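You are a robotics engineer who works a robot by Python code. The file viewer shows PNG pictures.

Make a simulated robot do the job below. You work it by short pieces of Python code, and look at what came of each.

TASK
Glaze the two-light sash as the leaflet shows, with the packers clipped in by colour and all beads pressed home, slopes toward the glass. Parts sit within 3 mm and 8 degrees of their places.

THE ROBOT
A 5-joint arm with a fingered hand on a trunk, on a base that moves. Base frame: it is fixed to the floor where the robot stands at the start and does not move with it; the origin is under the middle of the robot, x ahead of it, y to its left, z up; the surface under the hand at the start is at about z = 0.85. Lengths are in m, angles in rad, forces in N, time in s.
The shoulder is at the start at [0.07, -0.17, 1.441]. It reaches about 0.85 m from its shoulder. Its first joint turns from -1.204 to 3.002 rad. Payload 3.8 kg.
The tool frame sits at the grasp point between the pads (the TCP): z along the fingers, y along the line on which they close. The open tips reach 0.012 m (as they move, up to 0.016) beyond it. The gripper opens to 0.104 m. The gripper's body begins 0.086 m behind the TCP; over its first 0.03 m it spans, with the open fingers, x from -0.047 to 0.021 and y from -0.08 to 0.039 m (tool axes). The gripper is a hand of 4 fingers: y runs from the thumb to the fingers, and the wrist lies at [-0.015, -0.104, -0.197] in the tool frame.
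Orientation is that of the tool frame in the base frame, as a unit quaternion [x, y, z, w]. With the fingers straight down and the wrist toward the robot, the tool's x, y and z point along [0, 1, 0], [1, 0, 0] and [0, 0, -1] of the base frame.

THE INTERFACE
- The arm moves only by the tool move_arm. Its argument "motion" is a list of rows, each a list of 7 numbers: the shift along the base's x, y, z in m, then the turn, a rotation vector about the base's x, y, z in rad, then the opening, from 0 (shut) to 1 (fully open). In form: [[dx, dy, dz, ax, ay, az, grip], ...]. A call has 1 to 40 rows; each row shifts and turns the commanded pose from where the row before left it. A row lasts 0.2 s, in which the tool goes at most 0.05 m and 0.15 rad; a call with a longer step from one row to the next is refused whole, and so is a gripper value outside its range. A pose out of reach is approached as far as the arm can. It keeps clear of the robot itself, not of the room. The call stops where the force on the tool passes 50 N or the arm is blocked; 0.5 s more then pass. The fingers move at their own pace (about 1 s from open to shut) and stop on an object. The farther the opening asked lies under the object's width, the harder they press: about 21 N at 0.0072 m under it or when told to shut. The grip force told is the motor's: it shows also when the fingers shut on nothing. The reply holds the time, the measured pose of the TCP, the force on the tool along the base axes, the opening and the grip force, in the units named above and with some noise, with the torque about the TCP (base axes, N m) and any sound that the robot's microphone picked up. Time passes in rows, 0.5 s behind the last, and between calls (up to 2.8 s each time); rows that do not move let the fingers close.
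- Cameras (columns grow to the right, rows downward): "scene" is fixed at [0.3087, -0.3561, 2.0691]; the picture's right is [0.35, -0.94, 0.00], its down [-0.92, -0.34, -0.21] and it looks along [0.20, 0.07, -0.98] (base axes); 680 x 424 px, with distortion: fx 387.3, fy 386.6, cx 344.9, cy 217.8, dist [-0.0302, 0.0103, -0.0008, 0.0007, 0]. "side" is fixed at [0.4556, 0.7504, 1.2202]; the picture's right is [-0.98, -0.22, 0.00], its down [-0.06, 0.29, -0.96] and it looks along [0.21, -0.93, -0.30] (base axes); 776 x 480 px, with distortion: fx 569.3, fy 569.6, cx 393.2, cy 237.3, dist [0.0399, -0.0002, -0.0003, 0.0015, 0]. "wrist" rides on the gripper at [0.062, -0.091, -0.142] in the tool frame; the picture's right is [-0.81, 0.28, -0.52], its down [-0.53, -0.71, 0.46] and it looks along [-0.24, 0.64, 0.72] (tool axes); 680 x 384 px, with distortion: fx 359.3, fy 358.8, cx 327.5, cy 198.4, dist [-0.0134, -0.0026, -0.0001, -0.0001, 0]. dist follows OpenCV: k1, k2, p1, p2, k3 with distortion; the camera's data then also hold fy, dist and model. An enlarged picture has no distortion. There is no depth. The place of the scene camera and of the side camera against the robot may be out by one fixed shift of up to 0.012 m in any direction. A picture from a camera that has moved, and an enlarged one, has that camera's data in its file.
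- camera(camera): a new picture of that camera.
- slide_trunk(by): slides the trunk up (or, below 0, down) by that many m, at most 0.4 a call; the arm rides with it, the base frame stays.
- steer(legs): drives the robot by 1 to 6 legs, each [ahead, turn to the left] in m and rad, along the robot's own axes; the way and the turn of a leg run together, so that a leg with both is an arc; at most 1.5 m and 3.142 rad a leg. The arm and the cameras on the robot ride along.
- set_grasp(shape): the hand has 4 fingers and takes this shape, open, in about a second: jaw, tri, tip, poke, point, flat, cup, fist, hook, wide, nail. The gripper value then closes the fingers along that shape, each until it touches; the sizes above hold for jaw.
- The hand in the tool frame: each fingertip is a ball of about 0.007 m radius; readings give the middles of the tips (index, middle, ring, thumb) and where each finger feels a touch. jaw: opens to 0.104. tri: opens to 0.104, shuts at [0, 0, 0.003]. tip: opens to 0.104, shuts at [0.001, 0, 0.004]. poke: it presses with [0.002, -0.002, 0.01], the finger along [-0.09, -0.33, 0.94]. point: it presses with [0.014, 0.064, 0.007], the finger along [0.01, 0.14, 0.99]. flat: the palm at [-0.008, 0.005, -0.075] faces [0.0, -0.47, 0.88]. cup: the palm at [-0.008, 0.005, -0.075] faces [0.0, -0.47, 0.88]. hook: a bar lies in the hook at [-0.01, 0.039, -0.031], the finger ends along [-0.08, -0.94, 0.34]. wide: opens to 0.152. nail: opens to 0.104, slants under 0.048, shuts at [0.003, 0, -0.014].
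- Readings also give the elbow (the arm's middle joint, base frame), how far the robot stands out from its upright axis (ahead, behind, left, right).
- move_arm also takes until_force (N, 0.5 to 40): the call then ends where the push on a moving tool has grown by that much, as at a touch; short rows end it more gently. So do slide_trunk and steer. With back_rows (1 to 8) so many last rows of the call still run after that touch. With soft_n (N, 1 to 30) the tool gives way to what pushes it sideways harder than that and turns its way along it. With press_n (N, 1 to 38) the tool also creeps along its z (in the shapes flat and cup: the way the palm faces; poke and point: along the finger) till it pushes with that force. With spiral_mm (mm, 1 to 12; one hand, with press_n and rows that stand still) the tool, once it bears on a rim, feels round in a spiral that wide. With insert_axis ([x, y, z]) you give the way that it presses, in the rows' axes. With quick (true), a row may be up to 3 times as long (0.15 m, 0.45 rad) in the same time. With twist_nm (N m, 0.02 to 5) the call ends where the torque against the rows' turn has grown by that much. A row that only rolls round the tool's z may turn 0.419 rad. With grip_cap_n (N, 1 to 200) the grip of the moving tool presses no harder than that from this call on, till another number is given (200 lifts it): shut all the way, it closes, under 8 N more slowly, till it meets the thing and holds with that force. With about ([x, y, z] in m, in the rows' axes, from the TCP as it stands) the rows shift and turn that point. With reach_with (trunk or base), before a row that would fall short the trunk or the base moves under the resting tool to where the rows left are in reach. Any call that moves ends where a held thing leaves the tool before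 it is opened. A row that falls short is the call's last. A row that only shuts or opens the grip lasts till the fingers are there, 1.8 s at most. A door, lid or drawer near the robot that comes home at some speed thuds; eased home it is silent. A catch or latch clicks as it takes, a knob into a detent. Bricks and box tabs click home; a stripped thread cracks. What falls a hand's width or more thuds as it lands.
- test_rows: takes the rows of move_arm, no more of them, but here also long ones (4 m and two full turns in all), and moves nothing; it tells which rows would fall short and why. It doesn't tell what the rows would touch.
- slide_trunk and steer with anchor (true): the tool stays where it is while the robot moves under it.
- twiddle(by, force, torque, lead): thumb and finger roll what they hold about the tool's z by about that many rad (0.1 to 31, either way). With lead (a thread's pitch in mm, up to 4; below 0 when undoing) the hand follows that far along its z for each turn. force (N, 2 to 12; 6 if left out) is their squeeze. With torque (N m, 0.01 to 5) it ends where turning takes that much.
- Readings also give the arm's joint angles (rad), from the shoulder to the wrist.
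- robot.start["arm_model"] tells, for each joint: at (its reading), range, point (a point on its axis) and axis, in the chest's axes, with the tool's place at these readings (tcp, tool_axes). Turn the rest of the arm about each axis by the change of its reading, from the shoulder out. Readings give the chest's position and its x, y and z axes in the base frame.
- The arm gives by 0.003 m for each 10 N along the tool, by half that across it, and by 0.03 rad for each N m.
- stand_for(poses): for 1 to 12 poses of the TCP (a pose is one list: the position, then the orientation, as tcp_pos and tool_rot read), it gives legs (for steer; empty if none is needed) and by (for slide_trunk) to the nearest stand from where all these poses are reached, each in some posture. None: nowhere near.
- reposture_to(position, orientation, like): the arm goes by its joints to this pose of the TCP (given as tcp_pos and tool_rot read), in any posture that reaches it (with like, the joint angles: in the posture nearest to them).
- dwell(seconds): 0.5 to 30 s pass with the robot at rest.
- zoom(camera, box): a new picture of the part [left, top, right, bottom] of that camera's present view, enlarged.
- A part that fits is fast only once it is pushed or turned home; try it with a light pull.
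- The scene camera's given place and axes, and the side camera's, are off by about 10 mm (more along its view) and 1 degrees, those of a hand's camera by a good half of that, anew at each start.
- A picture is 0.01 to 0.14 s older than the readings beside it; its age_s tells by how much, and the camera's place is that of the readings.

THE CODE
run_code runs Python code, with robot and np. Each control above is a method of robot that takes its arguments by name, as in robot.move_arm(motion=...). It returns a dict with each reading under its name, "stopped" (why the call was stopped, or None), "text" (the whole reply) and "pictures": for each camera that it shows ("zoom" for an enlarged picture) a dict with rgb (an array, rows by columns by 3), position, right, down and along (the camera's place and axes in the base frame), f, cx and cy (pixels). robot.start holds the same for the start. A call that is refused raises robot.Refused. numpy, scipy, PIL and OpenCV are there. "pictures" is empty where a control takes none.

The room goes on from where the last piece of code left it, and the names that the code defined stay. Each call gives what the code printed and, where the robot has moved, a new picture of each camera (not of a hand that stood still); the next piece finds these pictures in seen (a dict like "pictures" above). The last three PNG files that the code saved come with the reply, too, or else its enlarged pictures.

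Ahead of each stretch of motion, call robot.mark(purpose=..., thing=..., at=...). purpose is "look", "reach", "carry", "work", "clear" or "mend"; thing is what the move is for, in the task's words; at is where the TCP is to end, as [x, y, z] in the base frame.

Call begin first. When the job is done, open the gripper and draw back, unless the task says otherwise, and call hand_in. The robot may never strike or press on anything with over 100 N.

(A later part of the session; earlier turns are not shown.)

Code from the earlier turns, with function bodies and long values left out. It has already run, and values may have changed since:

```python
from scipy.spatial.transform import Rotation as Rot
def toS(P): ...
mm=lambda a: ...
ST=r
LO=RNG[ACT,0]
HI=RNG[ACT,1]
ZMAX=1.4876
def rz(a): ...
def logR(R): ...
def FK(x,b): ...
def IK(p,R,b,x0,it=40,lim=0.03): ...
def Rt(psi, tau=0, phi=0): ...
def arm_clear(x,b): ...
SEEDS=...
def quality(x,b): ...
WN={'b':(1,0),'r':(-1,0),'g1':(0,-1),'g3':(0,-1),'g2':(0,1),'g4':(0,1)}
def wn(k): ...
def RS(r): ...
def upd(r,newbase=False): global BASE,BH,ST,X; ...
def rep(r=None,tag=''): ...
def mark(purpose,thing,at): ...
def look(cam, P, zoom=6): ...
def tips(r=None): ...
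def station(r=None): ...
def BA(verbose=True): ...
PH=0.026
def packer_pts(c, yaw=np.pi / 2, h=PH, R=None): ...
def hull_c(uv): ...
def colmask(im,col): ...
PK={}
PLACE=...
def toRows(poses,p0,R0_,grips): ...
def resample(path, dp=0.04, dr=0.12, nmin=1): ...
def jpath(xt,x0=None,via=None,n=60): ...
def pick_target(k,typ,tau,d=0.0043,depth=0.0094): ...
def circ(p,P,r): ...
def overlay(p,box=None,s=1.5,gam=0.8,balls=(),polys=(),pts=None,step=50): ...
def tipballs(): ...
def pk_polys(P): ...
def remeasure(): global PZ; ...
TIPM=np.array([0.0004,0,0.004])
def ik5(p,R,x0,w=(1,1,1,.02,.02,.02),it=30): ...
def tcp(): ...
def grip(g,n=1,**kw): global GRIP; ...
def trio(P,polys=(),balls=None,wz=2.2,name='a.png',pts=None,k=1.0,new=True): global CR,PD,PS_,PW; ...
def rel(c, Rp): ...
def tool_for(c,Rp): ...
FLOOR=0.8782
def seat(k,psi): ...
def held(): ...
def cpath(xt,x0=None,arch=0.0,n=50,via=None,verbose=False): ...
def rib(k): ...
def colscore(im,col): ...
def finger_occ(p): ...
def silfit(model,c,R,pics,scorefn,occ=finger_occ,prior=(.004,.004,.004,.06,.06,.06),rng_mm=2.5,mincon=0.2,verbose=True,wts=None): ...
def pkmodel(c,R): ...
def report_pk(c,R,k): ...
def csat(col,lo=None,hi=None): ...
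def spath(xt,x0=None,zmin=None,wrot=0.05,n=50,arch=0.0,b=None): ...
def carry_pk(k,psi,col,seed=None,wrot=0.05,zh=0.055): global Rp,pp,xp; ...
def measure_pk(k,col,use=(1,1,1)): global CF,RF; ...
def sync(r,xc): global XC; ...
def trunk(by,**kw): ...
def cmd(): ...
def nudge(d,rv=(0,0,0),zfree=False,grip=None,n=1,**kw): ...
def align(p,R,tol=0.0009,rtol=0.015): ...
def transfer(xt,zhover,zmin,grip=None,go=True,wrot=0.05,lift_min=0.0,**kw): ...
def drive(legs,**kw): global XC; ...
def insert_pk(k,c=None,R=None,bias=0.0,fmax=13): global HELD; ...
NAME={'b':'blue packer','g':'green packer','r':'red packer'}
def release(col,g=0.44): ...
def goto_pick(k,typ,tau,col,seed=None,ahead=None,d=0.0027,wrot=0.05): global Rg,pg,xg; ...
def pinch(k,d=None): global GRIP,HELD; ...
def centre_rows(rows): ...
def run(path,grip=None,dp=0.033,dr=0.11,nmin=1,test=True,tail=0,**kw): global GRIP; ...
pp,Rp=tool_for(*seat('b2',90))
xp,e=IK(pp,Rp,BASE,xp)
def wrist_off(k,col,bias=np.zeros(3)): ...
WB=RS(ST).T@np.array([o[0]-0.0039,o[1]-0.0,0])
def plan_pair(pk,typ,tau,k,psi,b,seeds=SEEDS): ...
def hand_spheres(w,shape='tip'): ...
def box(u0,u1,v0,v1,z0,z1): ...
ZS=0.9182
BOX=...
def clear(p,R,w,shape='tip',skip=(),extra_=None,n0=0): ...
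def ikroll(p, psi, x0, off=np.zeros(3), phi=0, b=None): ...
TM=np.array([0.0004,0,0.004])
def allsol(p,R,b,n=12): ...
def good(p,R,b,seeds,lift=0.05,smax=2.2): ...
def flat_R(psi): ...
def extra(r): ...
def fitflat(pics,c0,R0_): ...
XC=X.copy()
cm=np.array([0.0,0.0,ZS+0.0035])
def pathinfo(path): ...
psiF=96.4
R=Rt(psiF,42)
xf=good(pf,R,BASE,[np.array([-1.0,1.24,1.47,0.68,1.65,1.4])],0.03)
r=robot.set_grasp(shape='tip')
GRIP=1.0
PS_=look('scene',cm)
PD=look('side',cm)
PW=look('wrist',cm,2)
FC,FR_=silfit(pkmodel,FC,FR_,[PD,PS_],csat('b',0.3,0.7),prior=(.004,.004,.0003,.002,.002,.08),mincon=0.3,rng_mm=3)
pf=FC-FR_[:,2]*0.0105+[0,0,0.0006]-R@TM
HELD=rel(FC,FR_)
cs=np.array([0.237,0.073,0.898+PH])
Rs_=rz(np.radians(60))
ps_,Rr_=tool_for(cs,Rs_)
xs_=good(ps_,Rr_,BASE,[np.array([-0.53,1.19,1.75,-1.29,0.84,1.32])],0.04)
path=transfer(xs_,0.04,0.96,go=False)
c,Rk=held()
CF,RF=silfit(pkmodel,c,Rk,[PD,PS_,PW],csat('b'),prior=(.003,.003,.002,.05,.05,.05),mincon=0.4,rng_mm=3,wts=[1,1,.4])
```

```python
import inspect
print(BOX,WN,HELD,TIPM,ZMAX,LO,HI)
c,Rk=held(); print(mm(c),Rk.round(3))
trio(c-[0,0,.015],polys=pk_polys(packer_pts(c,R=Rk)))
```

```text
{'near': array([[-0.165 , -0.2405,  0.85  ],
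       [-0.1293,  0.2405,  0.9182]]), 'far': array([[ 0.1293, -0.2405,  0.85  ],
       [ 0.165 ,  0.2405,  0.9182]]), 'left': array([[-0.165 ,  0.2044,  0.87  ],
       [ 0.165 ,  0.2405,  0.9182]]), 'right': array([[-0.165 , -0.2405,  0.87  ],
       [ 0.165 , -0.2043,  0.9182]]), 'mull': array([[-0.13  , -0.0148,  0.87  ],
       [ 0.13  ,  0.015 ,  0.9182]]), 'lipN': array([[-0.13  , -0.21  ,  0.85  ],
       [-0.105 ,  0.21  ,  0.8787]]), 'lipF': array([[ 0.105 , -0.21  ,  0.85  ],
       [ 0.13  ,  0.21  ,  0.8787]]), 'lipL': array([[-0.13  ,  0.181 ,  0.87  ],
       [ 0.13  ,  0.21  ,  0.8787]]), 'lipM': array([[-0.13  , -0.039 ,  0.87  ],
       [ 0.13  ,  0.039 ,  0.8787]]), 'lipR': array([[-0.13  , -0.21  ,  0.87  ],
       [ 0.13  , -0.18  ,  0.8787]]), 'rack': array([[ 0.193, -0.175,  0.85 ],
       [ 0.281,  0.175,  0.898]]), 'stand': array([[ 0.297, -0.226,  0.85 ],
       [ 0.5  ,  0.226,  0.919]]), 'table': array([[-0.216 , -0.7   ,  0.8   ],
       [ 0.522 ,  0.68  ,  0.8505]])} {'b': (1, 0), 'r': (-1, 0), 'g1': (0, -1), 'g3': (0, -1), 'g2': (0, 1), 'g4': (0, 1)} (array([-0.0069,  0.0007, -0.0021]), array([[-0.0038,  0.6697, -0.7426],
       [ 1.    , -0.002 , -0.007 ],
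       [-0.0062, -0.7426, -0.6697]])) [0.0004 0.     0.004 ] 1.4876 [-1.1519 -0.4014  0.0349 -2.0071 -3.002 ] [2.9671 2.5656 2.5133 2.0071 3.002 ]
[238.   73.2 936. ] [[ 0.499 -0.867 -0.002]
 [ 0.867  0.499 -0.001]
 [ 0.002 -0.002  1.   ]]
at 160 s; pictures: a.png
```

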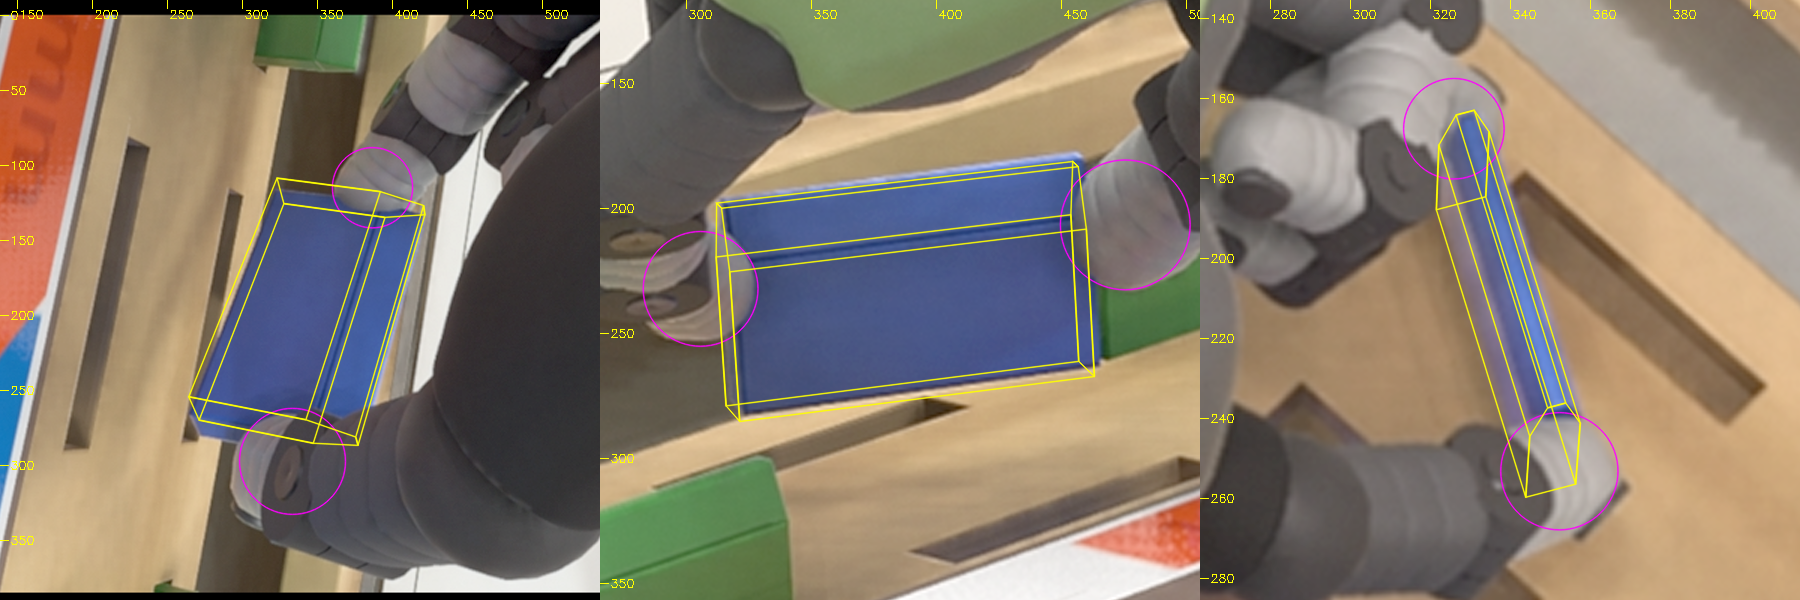

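```python
c,Rk=held(); mark('mend','blue packer',tcp()-[0,0,0.012])
r=trunk(-0.017,until_force=2.5); rep(); c,Rk=held(); print(mm(c))
trio(c-[0,0,.015],polys=pk_polys(packer_pts(c,R=Rk)))
```

```text
t 162.0 tcp [236.7  74.9 917.5] fk [235.7  73.3 917.2] F [-0.   0.1  0.5] w 0.0376 g 13.5 zc 1.3294 the force on the tool changed by as much as was asked; the commanded pose is now the measured one {'touch': [[0.0, 0.0213, 0.0041], None, None, [-0.0002, -0.024, 0.003]]}
[239.2  73.2 923.8]
at 162 s; pictures: scene, wrist, side, a.png
```

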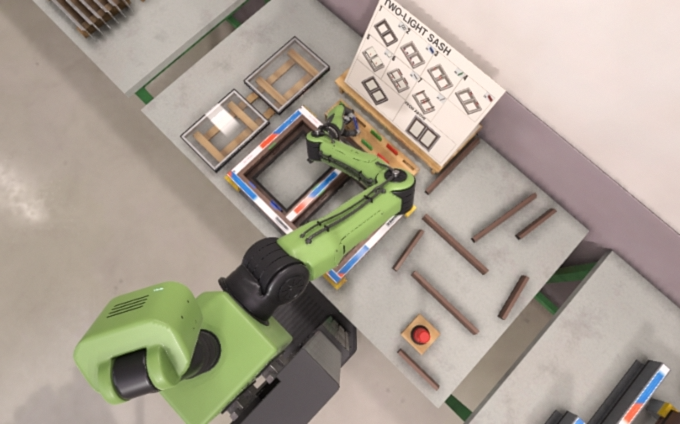

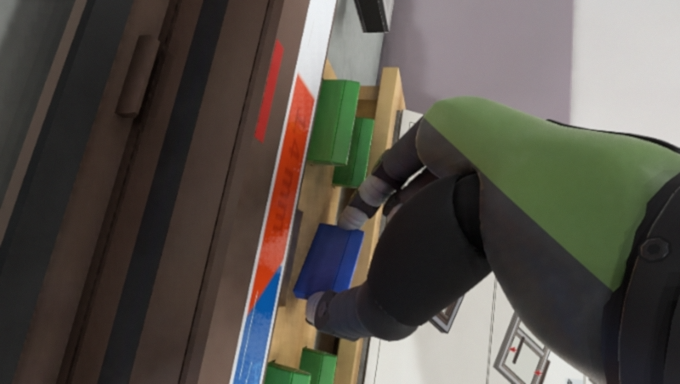

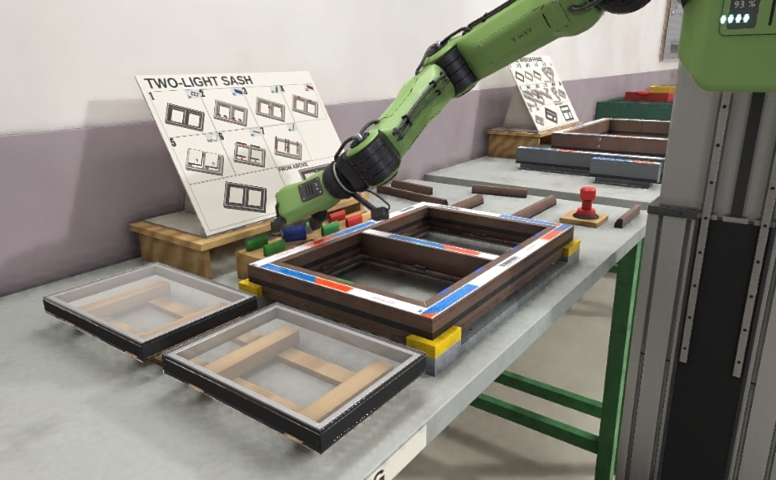

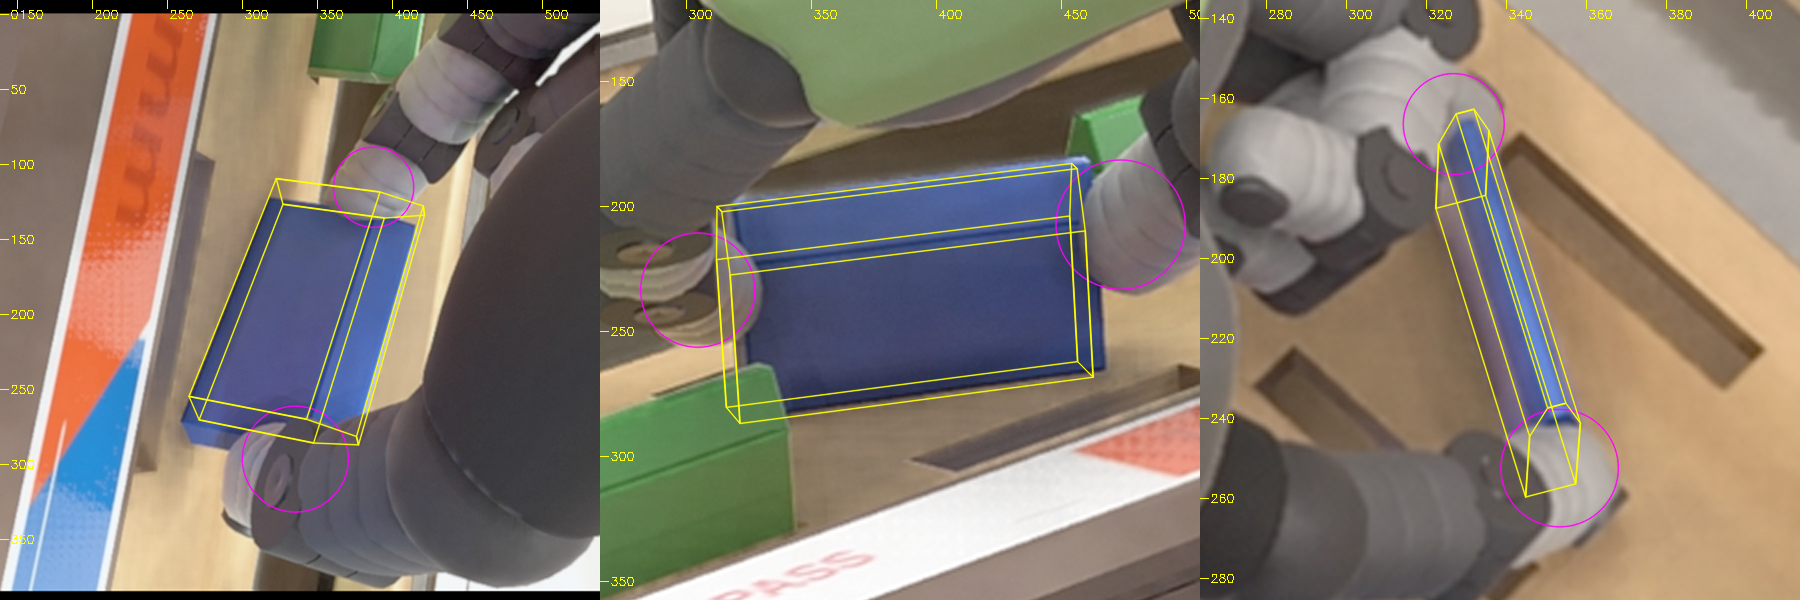

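```python
c0,Rk0=held(); mark('mend','blue packer',tcp())
grip(0.54); rep()
trio(c0-[0,0,.015],polys=pk_polys(packer_pts(c0,R=Rk0)))
c1,R1=silfit(pkmodel,np.r_[c0[:2],0.924],rz(np.radians(60)),[PD,PS_,PW],csat('b'),prior=(.003,.003,.001,.001,.001,.05),mincon=0.4,rng_mm=2.5,wts=[1,1,.3])
print(mm(c1),np.degrees(np.arctan2(R1[1,0],R1[0,0])))
trio(c0-[0,0,.015],polys=pk_polys(packer_pts(c1,R=R1)),new=False)
```

```text
t 163.3 tcp [236.8  74.7 917.2] fk [235.5  73.1 916.8] F [-1.3 -0.1  0.8] w 0.0564 g 0.1 zc 1.3295  
fit d [-1.8 -1.6  0.7] rot deg [-0.   0.   0.1] [('side', 70, 0.2), ('scene', 23, 0.1), ('wrist', 33, 0.2)]
[237.4  71.6 924.7] 60.06089603433331
at 163 s; pictures: scene, wrist, side, a.png
```

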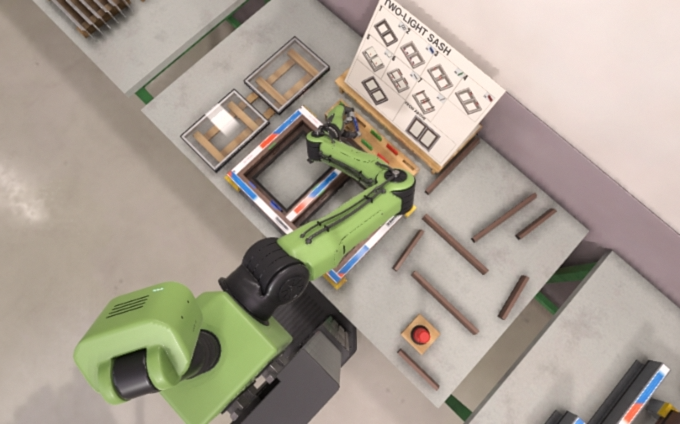

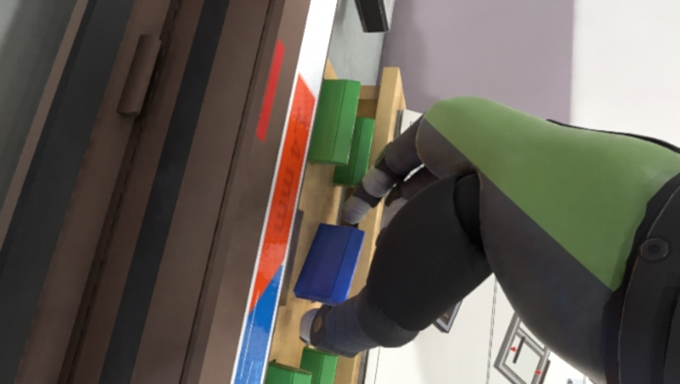

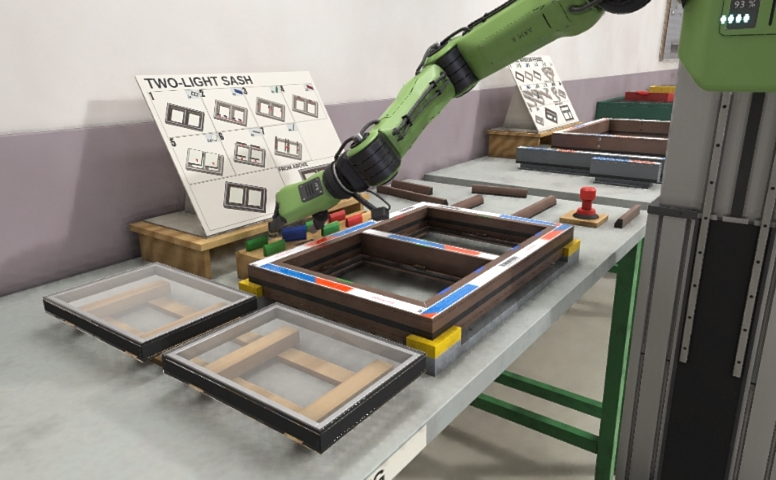

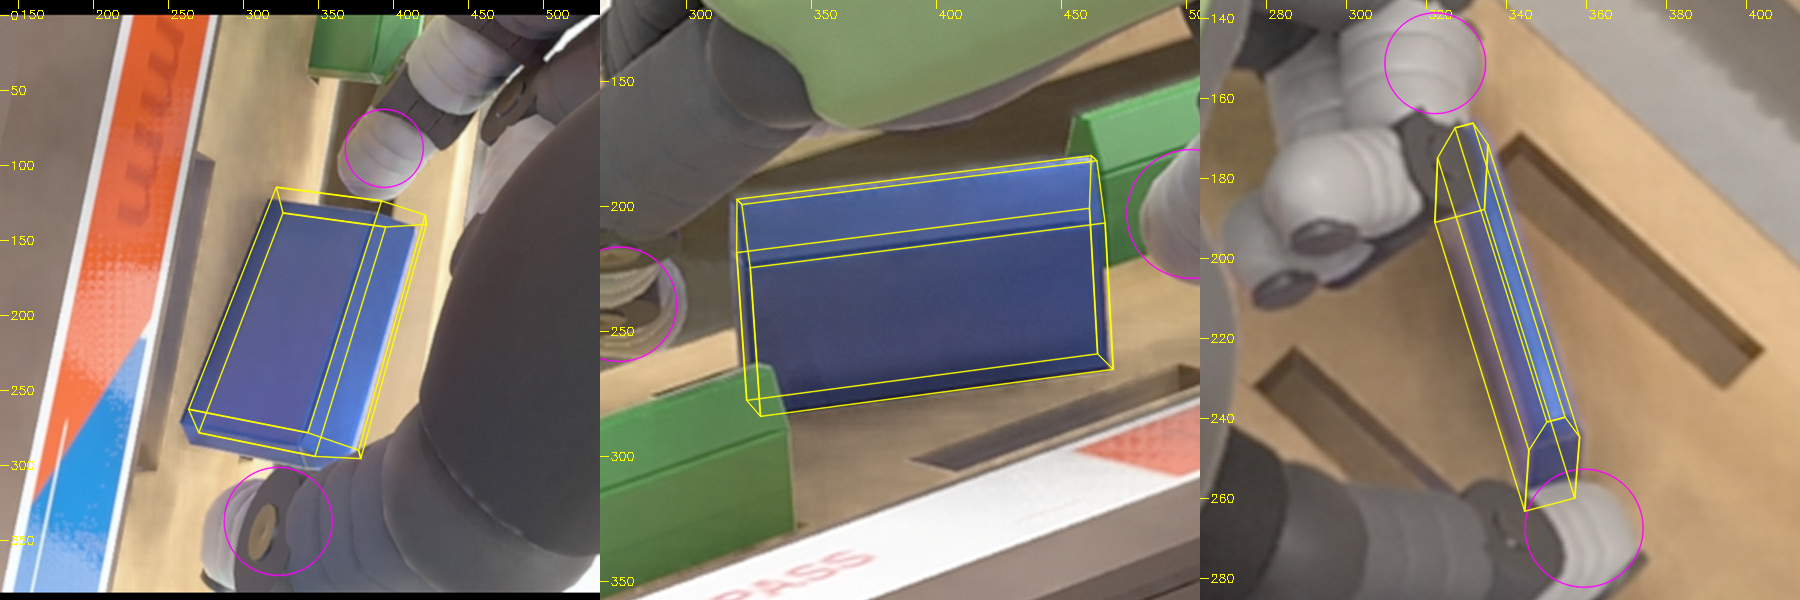

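```python
PK['X']=np.array([0.2378,0.0717,0.9243]); Rg=Rt(60,10); nx=np.array([0.866,-0.5,0])
pg=PK['X']+0.0026*nx-[0,0,0.0096]-Rg@TIPM
xg,e=IK(pg,Rg,BASE,X); print(xg,e,arm_clear(xg,BASE),quality(xg,BASE)); print(clear(pg,Rg,0.058))
mark('reach','blue packer',pg)
path=transfer(xg,0.03,0.945,grip=0.56,go=False)
```

```text
[-0.896   1.4046  1.1852  0.2009  1.9237  1.3784] 8.863515189295972e-09 0.0300041157974578 (np.float64(3.6516364506648875), np.float64(0.9518406204411816))
[('rack', (9.2, 18)), ('stand', (22.6, 15)), ('far', (48.2, 19))]
lift 0.079 {'zmin': 0.945, 'zmax': 0.996, 'end': [241.0, 69.9, 948.6], 'clear': 0.045, 'tilt': 48.1, 'jump': 0.051}
at 163 s; pictures: none, as the robot has not moved
```

```python
transfer(xg,0.03,0.945,grip=0.56)
align(pg,Rg)
trunk(pg[2]-cmd()[0][2]); rep(); print(mm((tips()[[0,3]]-PK['X'])@rz(np.radians(-30))))
trio(PK['X']-[0,0,.005],polys=pk_polys(packer_pts(PK['X'],yaw=np.radians(60))))
```

```text
lift 0.079 {'zmin': 0.945, 'zmax': 0.996, 'end': [241.0, 69.9, 948.6], 'clear': 0.045, 'tilt': 48.1, 'jump': 0.051}
   band -2.0..3.0 mm
 t 167.5 tcp [239.8  69.  948.7] fk [240.3  69.6 949.4] F [ 0.  -0.3  0.6] w 0.0581 g 0.0 zc 1.4092  
 t 168.5 tcp [242.   68.9 918.4] fk [241.2  69.2 919.1] F [-0.4  0.1 -0.8] w 0.0581 g 0.1 zc 1.3787  
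[[  3.8  34.5  -9.8]
 [  5.2 -36.6  -9. ]]
at 169 s; pictures: scene, wrist, side, a.png
```

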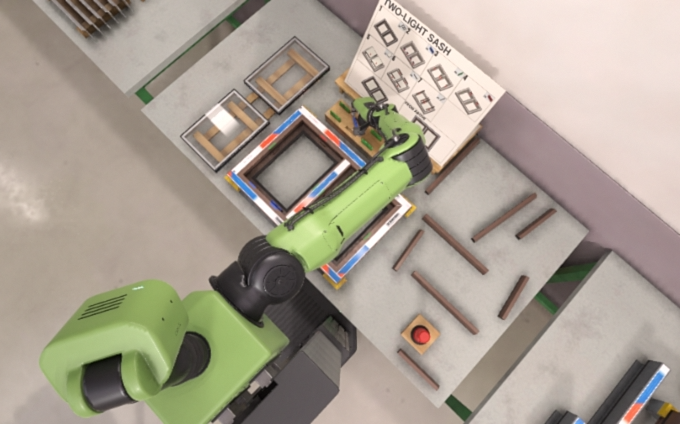

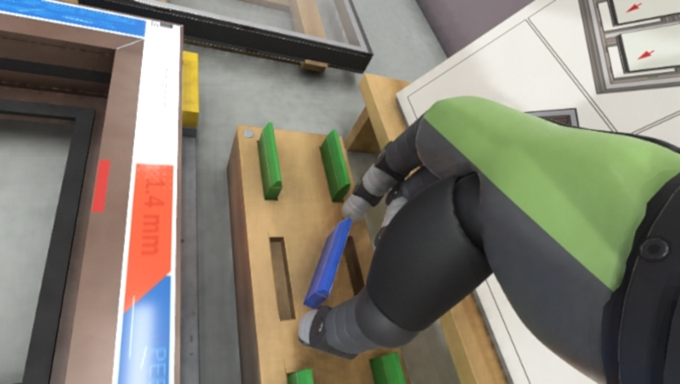

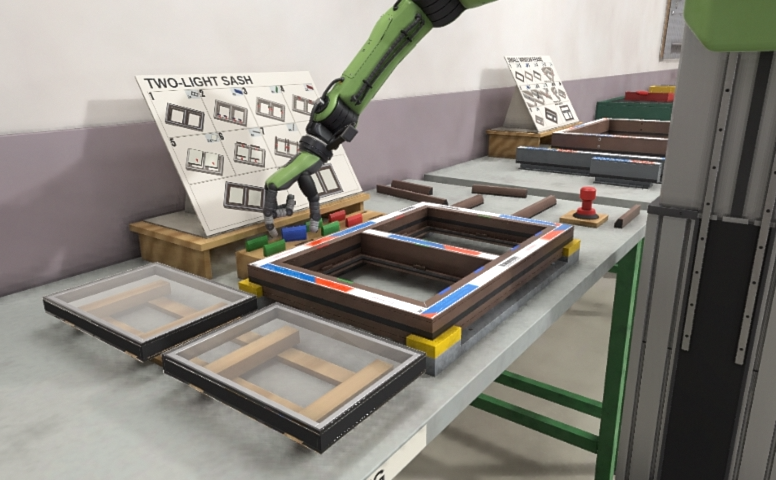

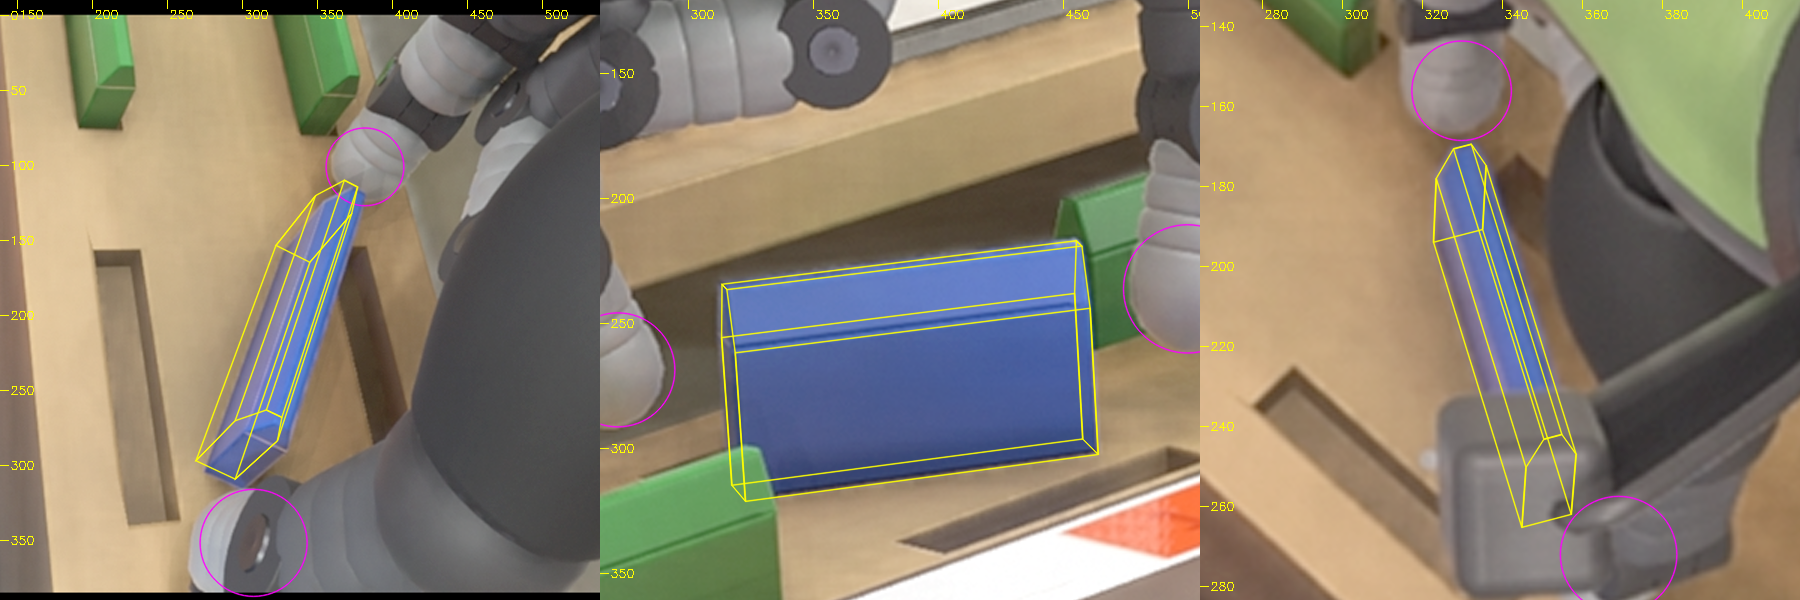

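```python
print(WB)
def wrist_off2(c,yaw,col,h=PH,bias=None):
    bias=WB if bias is None else bias
    cc,RR=silfit(lambda c,R:packer_pts(c,R=R,h=h),c,rz(yaw),[PW],csat(col),prior=(.005,.005,.00002,.002,.002,.01),mincon=0.4,rng_mm=3,verbose=True)
    R=RS(ST); hh=R.T@(cc-toS(ST['tcp_pos']))+bias
    o=R@(TIPM-hh); print('tips minus packer top',mm(o@rz(yaw-np.pi/2)),'in tool',mm(hh)); return o,hh
o,h=wrist_off2(PK['X'],np.radians(60),'b')
print(mm((cmd()[0]+cmd()[1]@TIPM-PK['X'])@rz(np.radians(-30))))
print(np.degrees(logR(RS(ST)@Rg.T)))
```

```text
[0.0013 0.0007 0.0002]
fit d [ 1.2 -0.8  0. ] rot deg [-3.   0.  -0.9] [('wrist', 47, 0.1)]
tips minus packer top [ 3.8 -0.9 -9.8] in tool [ 5.9  0.9 -5. ]
[ 2.7 -0.4 -9.4]
[-0.0308  0.0271  0.1094]
at 169 s; pictures: none, as the robot has not moved
```

```python
d=rz(np.radians(-30))@np.array([-0.0012,0.0007,0])
p,R=cmd(); xt=ik5(p+d,R,XC,w=(1,1,.25,.1,.1,.1)); print('shift',mm(FK(xt,BASE)[0]-p))
rows=toRows([FK(xt,BASE)[:2]],p,R,[GRIP])+[[0.]*6+[GRIP],[0.]*6+[0.30]]
r=robot.move_arm(motion=rows); GRIP=0.3; upd(r); extra(r); sync(r,xt); rep()
HELD=rel(PK['X'],rz(np.radians(60))); print(mm(HELD[0]))
c,Rk=held(); trio(c-[0,0,.005],polys=pk_polys(packer_pts(c,R=Rk)))
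```

```text
shift [-0.7  1.2  0.3]
 t 170.3 tcp [241.6  71.5 918.6] fk [239.7  70.3 919.2] F [0.7 0.2 1.2] w 0.0376 g 20.0 zc 1.3788  {'touch': [[0.0017, 0.0221, 0.0041], None, None, [0.0002, -0.0221, 0.0024]]}
[ 3.8 -0.7 -4.8]
at 170 s; pictures: scene, wrist, side, a.png
```

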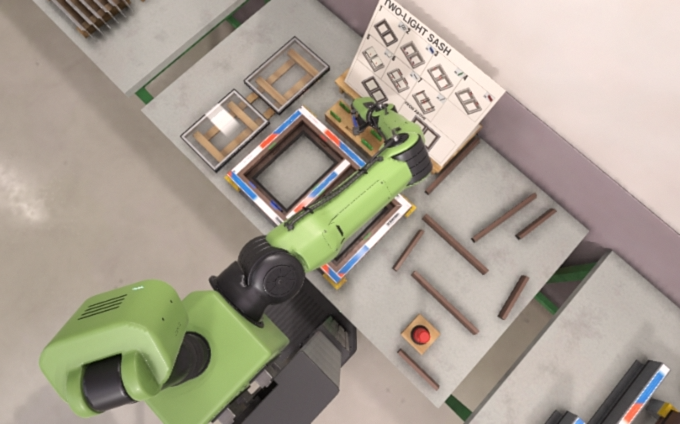

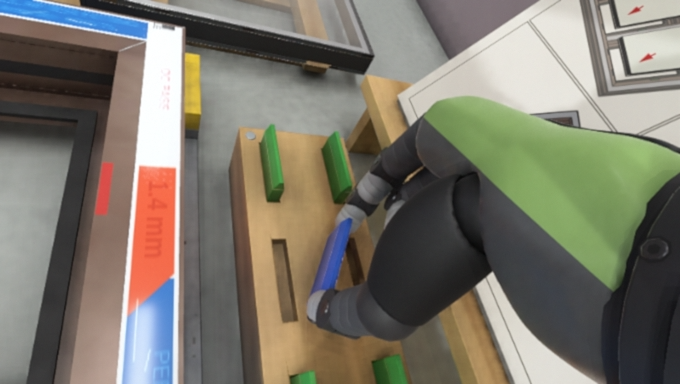

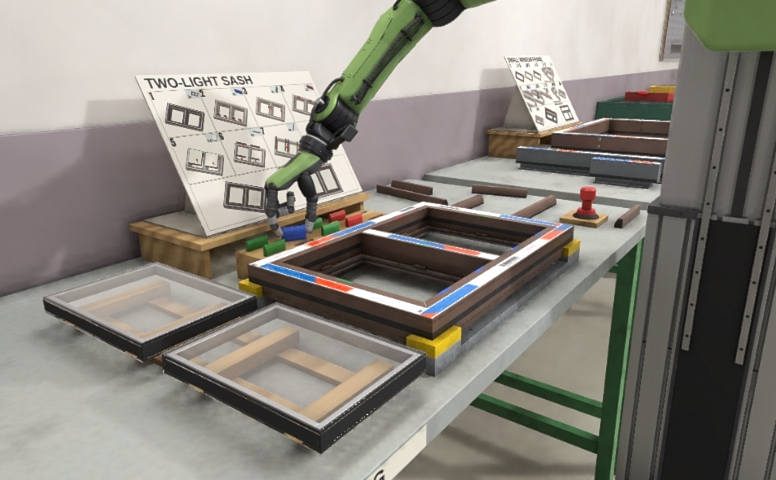

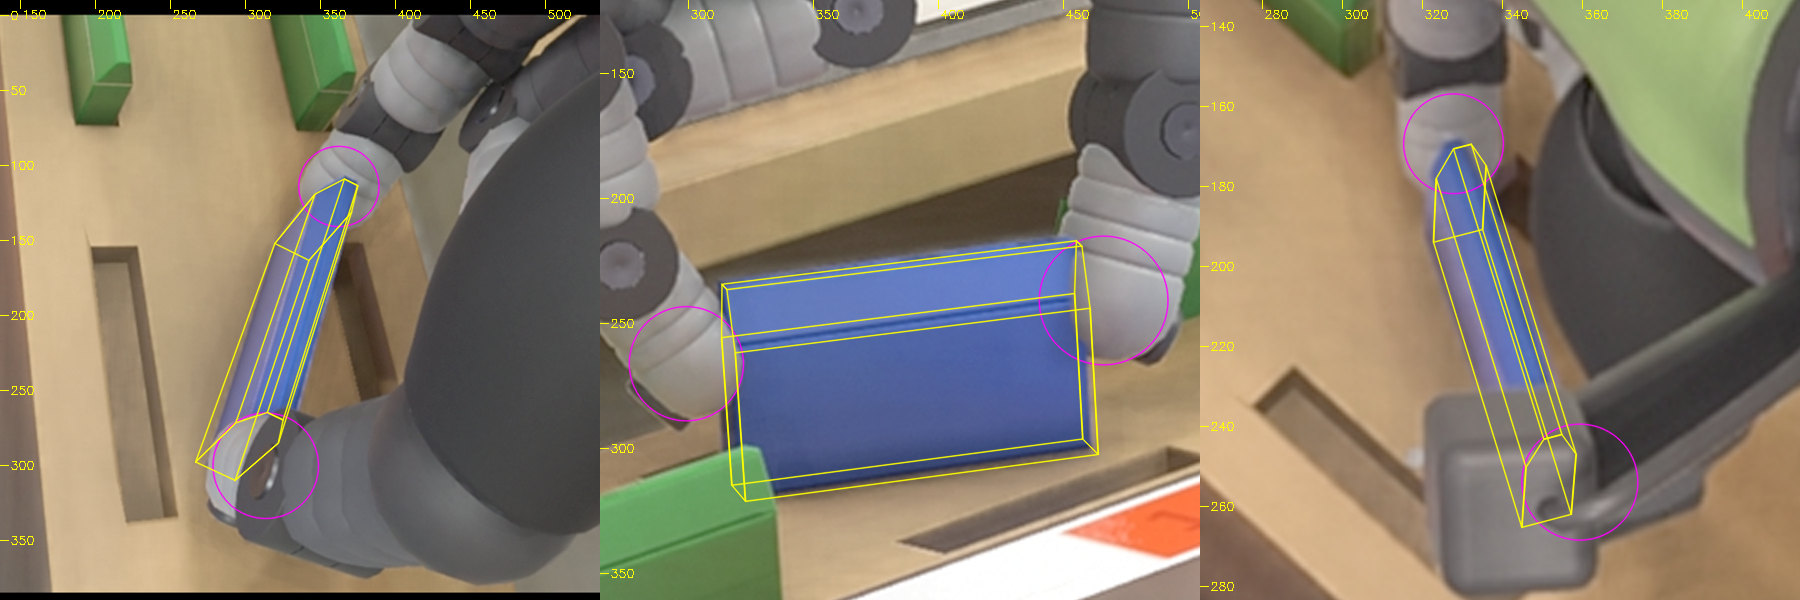

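```python
def carry_pk(k,psi,col,seed=None,wrot=0.05,zh=0.055,off=0.0025):
    global pp,Rp,xp
    pp,Rp=tool_for(*seat(k,psi)); xp,e=IK(pp+np.r_[wn(k)*off,0],Rp,BASE,X if seed is None else seed); print(xp,e); assert e<1e-4
    mark('carry',NAME[col],pp)
    transfer(xp,zh,0.950,wrot=wrot,lift_min=0.03)
def enter_pk(k,c=None,R=None,off=0.0025):
    global HELD
    c=CF if c is None else c; R=RF if R is None else R
    HELD=rel(c,R); bot=c-R[:,2]*PH; n=wn(k); d=np.array(PLACE[k])+n*off-bot[:2]
    if d@n>0.0012 or np.linalg.norm(d)>0.004: nudge(np.r_[d,0],zfree=True); report_pk(*held(),k)
    h=held()[0][2]-PH-FLOOR
    trunk(-(h-0.0125),until_force=4); rep(); report_pk(*held(),k)
def seat_pk(k,c=None,R=None,bias=0.0,fmax=13):
    global HELD
    c=CF if c is None else c; R=RF if R is None else R
    HELD=rel(c,R); bot=c-R[:,2]*PH; d=np.r_[np.array(PLACE[k])+wn(k)*bias-bot[:2],0]
    mark('work',NAME[k[0]],tcp()+d+[0,0,FLOOR-bot[2]])
    if np.linalg.norm(d)>0.0006: nudge(d-np.r_[0.5*(cmd()[0]-tcp())[:2],0],zfree=True); rep(); report_pk(*held(),k)
    h=lambda:held()[0][2]-PH-FLOOR
    if np.linalg.norm(ST['contact_force'])>8: print('force before rib'); return False
    for i in range(2):
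        r=trunk(-(h()+0.006),until_force=fmax); rep(); report_pk(*held(),k)
        if 'snap' in r['text']: return True
        if h()>0.0055: break
    return False
print(NAME)
carry_pk('b1',90,'b',SEEDS[0]); measure_pk('b1','b')
```

```text
{'b': 'blue packer', 'g': 'green packer', 'r': 'red packer'}
[-0.8693  1.9076  2.2849 -0.564   2.017   1.2538] 1.2567505558910885e-09
lift 0.0311 {'zmin': 0.95, 'zmax': 1.055, 'end': [-119.2, 158.7, 1054.8], 'clear': 0.046, 'tilt': 11.8, 'jump': 0.034}
   band -1.0..2.0 mm
 t 175.0 tcp [-119.8  158.1 1054. ] fk [-118.7  158.4 1054.5] F [-0.2 -0.2 -0.1] w 0.0361 g 14.7 zc 1.41  {'touch': [[-0.0008, 0.0222, 0.0042], None, None, [-0.0005, -0.0217, 0.0037]]}
b1: bottom off-wall 2.3 along -0.4 above floor 155.5 | yaw 0.2 lean(top from wall) 0.3 pitch -0.1 | tips from wall [9.8 9.9]
fit d [1.5 0.9 0.2] rot deg [-0.9 -3.1  0. ] [('side', 41, 0.08), ('scene', 13, 0.1), ('wrist', 28, 0.13)]
b1: bottom off-wall 5.2 along 0.1 above floor 155.7 | yaw 0.2 lean(top from wall) -2.7 pitch 0.7 | tips from wall [9.8 9.9]
at 175 s; pictures: scene, wrist, side, a.png
```

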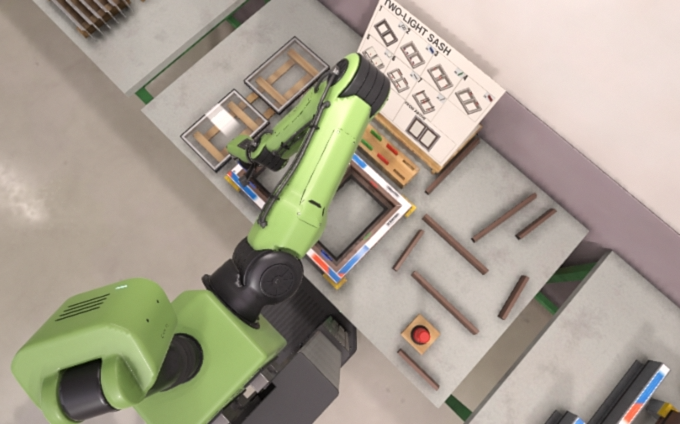

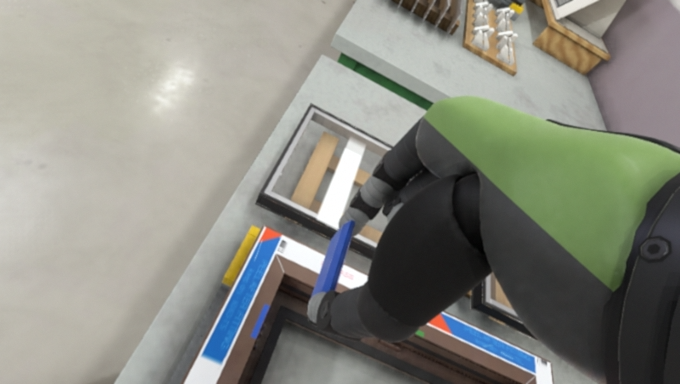

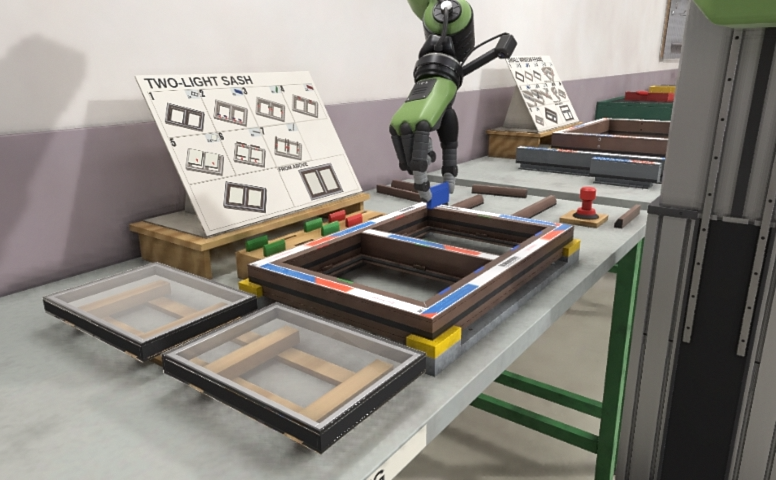

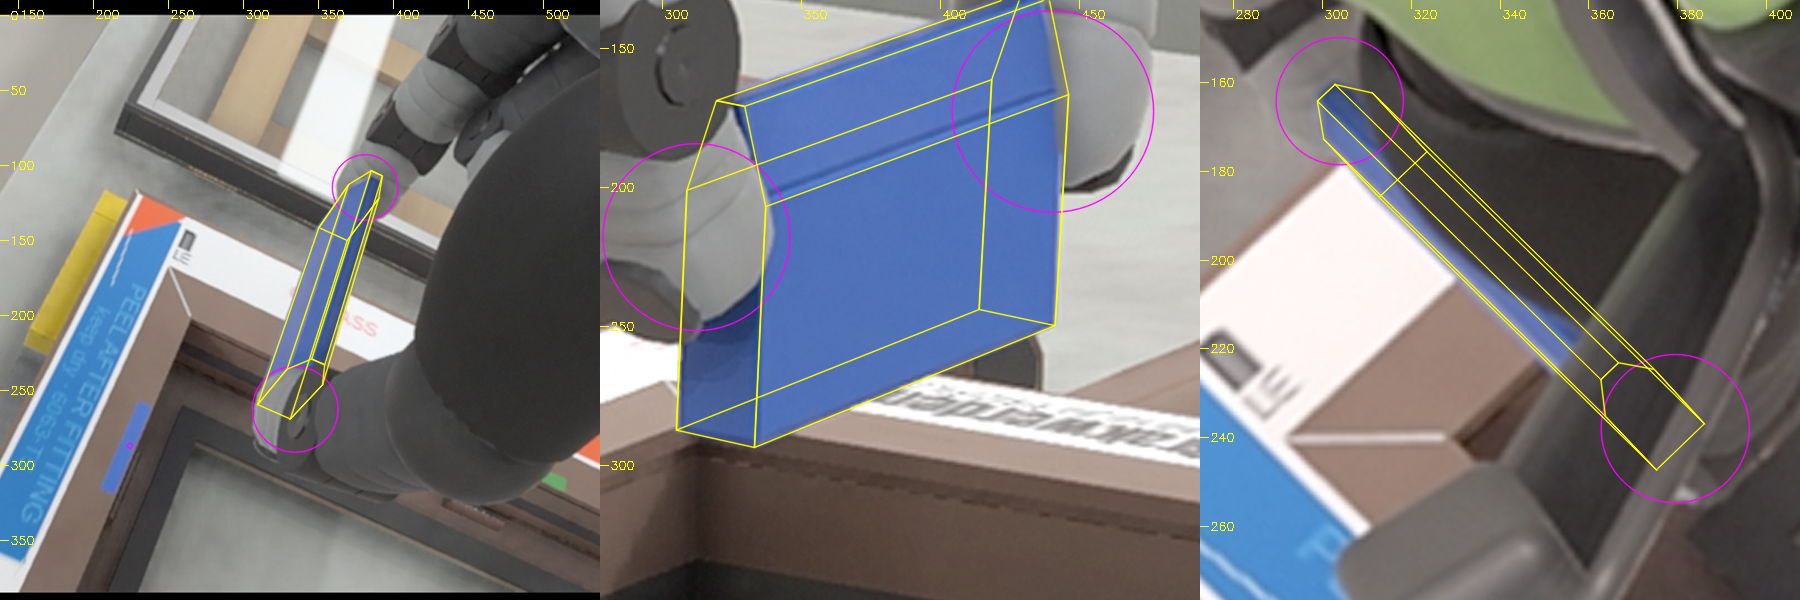

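```python
def aim_pk(k,c=None,R=None,off=0.0025,tol=0.001,rtol=0.02,frac=1.0):
    # one small move: plumb the packer and put its foot off the rib line
    global HELD
    c=CF if c is None else c; R=RF if R is None else R
    HELD=rel(c,R); n=wn(k); t=np.array([-n[1],n[0]]); t=t*np.sign(R[:2,0]@t)
    Rd=rz(np.arctan2(t[1],t[0])); rv=logR(Rd@R.T)*frac; Rn=Rot.from_rotvec(rv).as_matrix()
    bot=c-R[:,2]*PH; p=tcp(); bot2=p+Rn@(bot-p); d=np.r_[np.array(PLACE[k])+n*off-bot2[:2],0]
    print('aim',mm(d),np.degrees(rv).round(1))
    if np.linalg.norm(d)>tol or np.linalg.norm(rv)>rtol: nudge(d-np.r_[0.5*(cmd()[0]-tcp())[:2],0],rv,zfree=True); rep(); report_pk(*held(),k)
aim_pk('b1',frac=0.8,off=0.003)
trunk(-(held()[0][2]-PH-ZS-0.009)); rep(); measure_pk('b1','b')
```

```text
aim [-1.4 -0.3  0. ] [0.6 2.2 0.1]
 t 175.8 tcp [-119.8  156.7 1052.8] fk [-119.9  158.1 1053.3] F [ 0.2  1.1 -0.5] w 0.0361 g 14.8 zc 1.41  {'touch': [[-0.0004, 0.022, 0.0041], None, None, [-0.0013, -0.0219, 0.003]]}
b1: bottom off-wall 3.9 along -0.5 above floor 154.5 | yaw -0.2 lean(top from wall) -0.6 pitch 0.2 | tips from wall [9.5 9.9]
 t 177.6 tcp [-121.5  157.5  948.3] fk [-121.5  158.1  948.5] F [-0.4 -1.1  0.6] w 0.0361 g 15.0 zc 1.304  {'touch': [[-0.0006, 0.0219, 0.0045], None, None, [-0.0013, -0.0213, 0.0032]]}
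b1: bottom off-wall 2.2 along -0.1 above floor 49.8 | yaw -0.2 lean(top from wall) -0.6 pitch 0.2 | tips from wall [7.8 8.2]
fit d [-0.8  1.5  0.7] rot deg [-0.1  1.3 -0.1] [('side', 40, 0.05), ('scene', 22, 0.13), ('wrist', 28, 0.11)]
b1: bottom off-wall 0.9 along 1.4 above floor 50.5 | yaw -0.2 lean(top from wall) 0.7 pitch 0.3 | tips from wall [7.8 8.2]
at 178 s; pictures: scene, wrist, side, a.png
```

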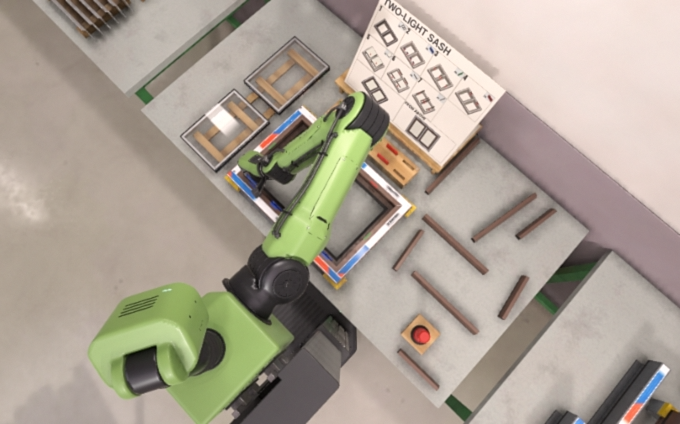

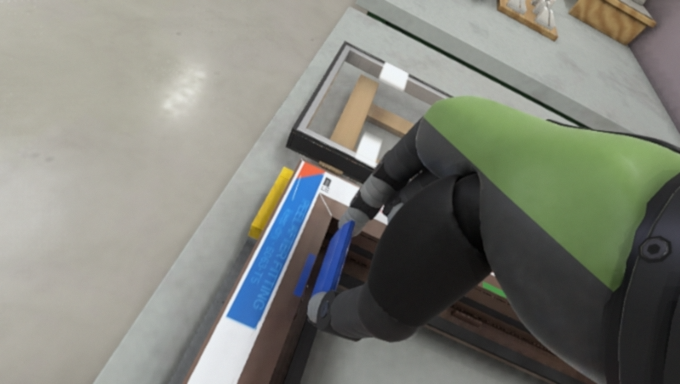

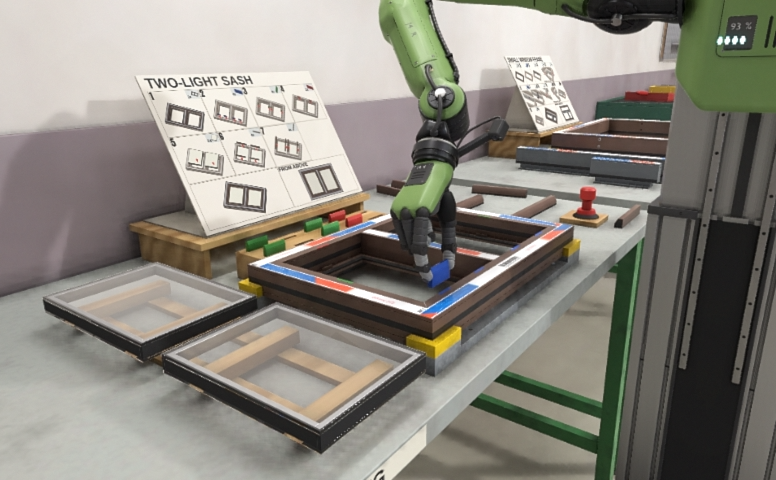

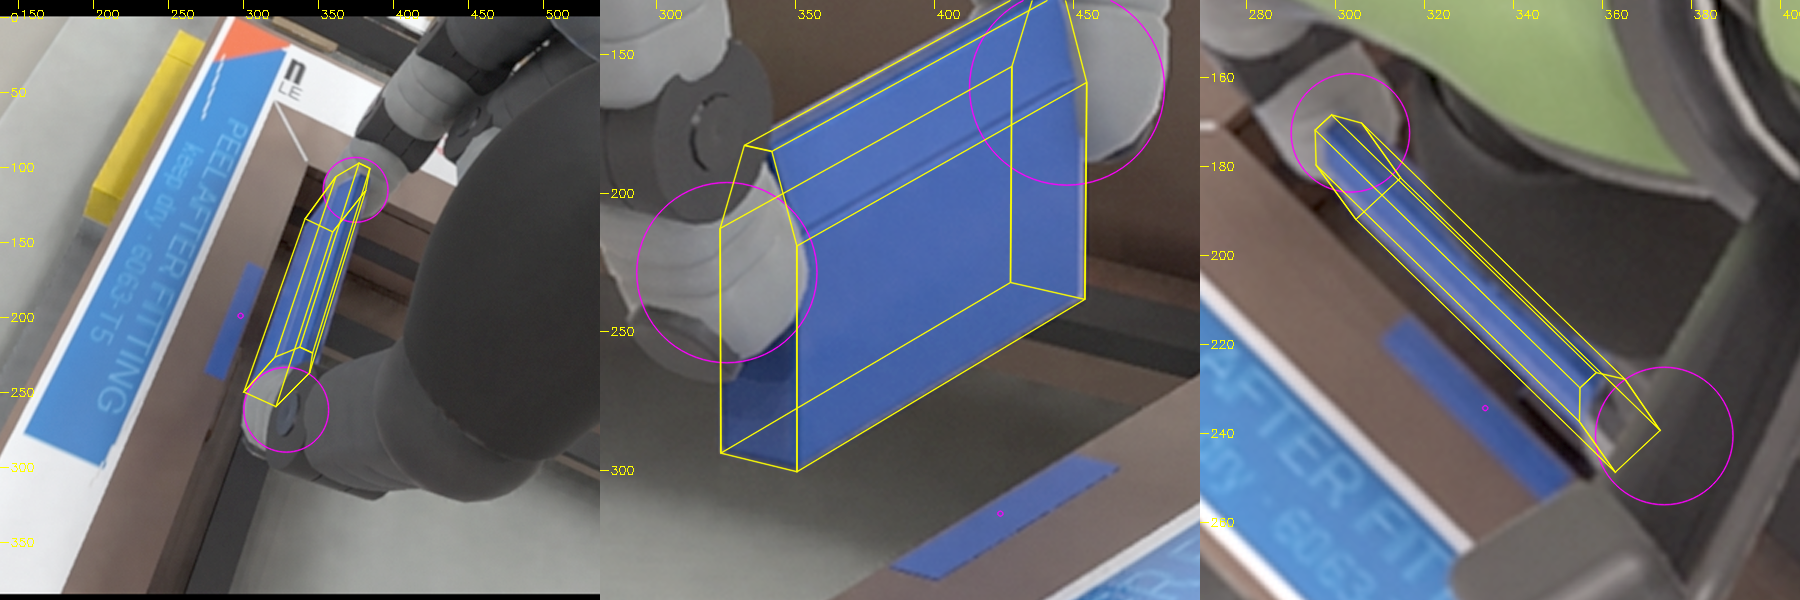

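```python
aim_pk('b1',frac=0.0,off=0.0022)
h=held()[0][2]-PH-FLOOR
trunk(-(h-0.0115),until_force=4); rep(); measure_pk('b1','b',use=(0,1,1))
```

```text
aim [ 1.3 -1.4  0. ] [ 0. -0. -0.]
 t 178.5 tcp [-118.6  156.7  946.6] fk [-119.4  156.3  946.1] F [-0.2 -1.2 -0.4] w 0.0361 g 15.4 zc 1.3047  {'touch': [[-0.001, 0.0222, 0.0036], None, None, [-0.0011, -0.0226, 0.0024]]}
b1: bottom off-wall 3.3 along 0.0 above floor 48.5 | yaw -0.2 lean(top from wall) 0.7 pitch 0.3 | tips from wall [10.7 11.1]
 t 181.4 tcp [-118.9  156.4  910.9] fk [-119.3  155.5  910.6] F [0.4 0.1 0.2] w 0.0361 g 15.0 zc 1.2701  {'touch': [[-0.0001, 0.0218, 0.0046], None, None, [-0.0015, -0.0219, 0.0026]]}
b1: bottom off-wall 3.2 along -0.6 above floor 12.9 | yaw -0.4 lean(top from wall) 0.9 pitch 0.6 | tips from wall [10.3 10.8]
fit d [ -3.8 -13.6  21.9] rot deg [ 0.  -2.5 -0.7] [('scene', 27, 0.18), ('wrist', 22, 0.12)]
b1: bottom off-wall 0.5 along -14.2 above floor 34.8 | yaw 0.4 lean(top from wall) -1.6 pitch 0.5 | tips from wall [10.3 10.8]
at 181 s; pictures: scene, wrist, side, a.png
```

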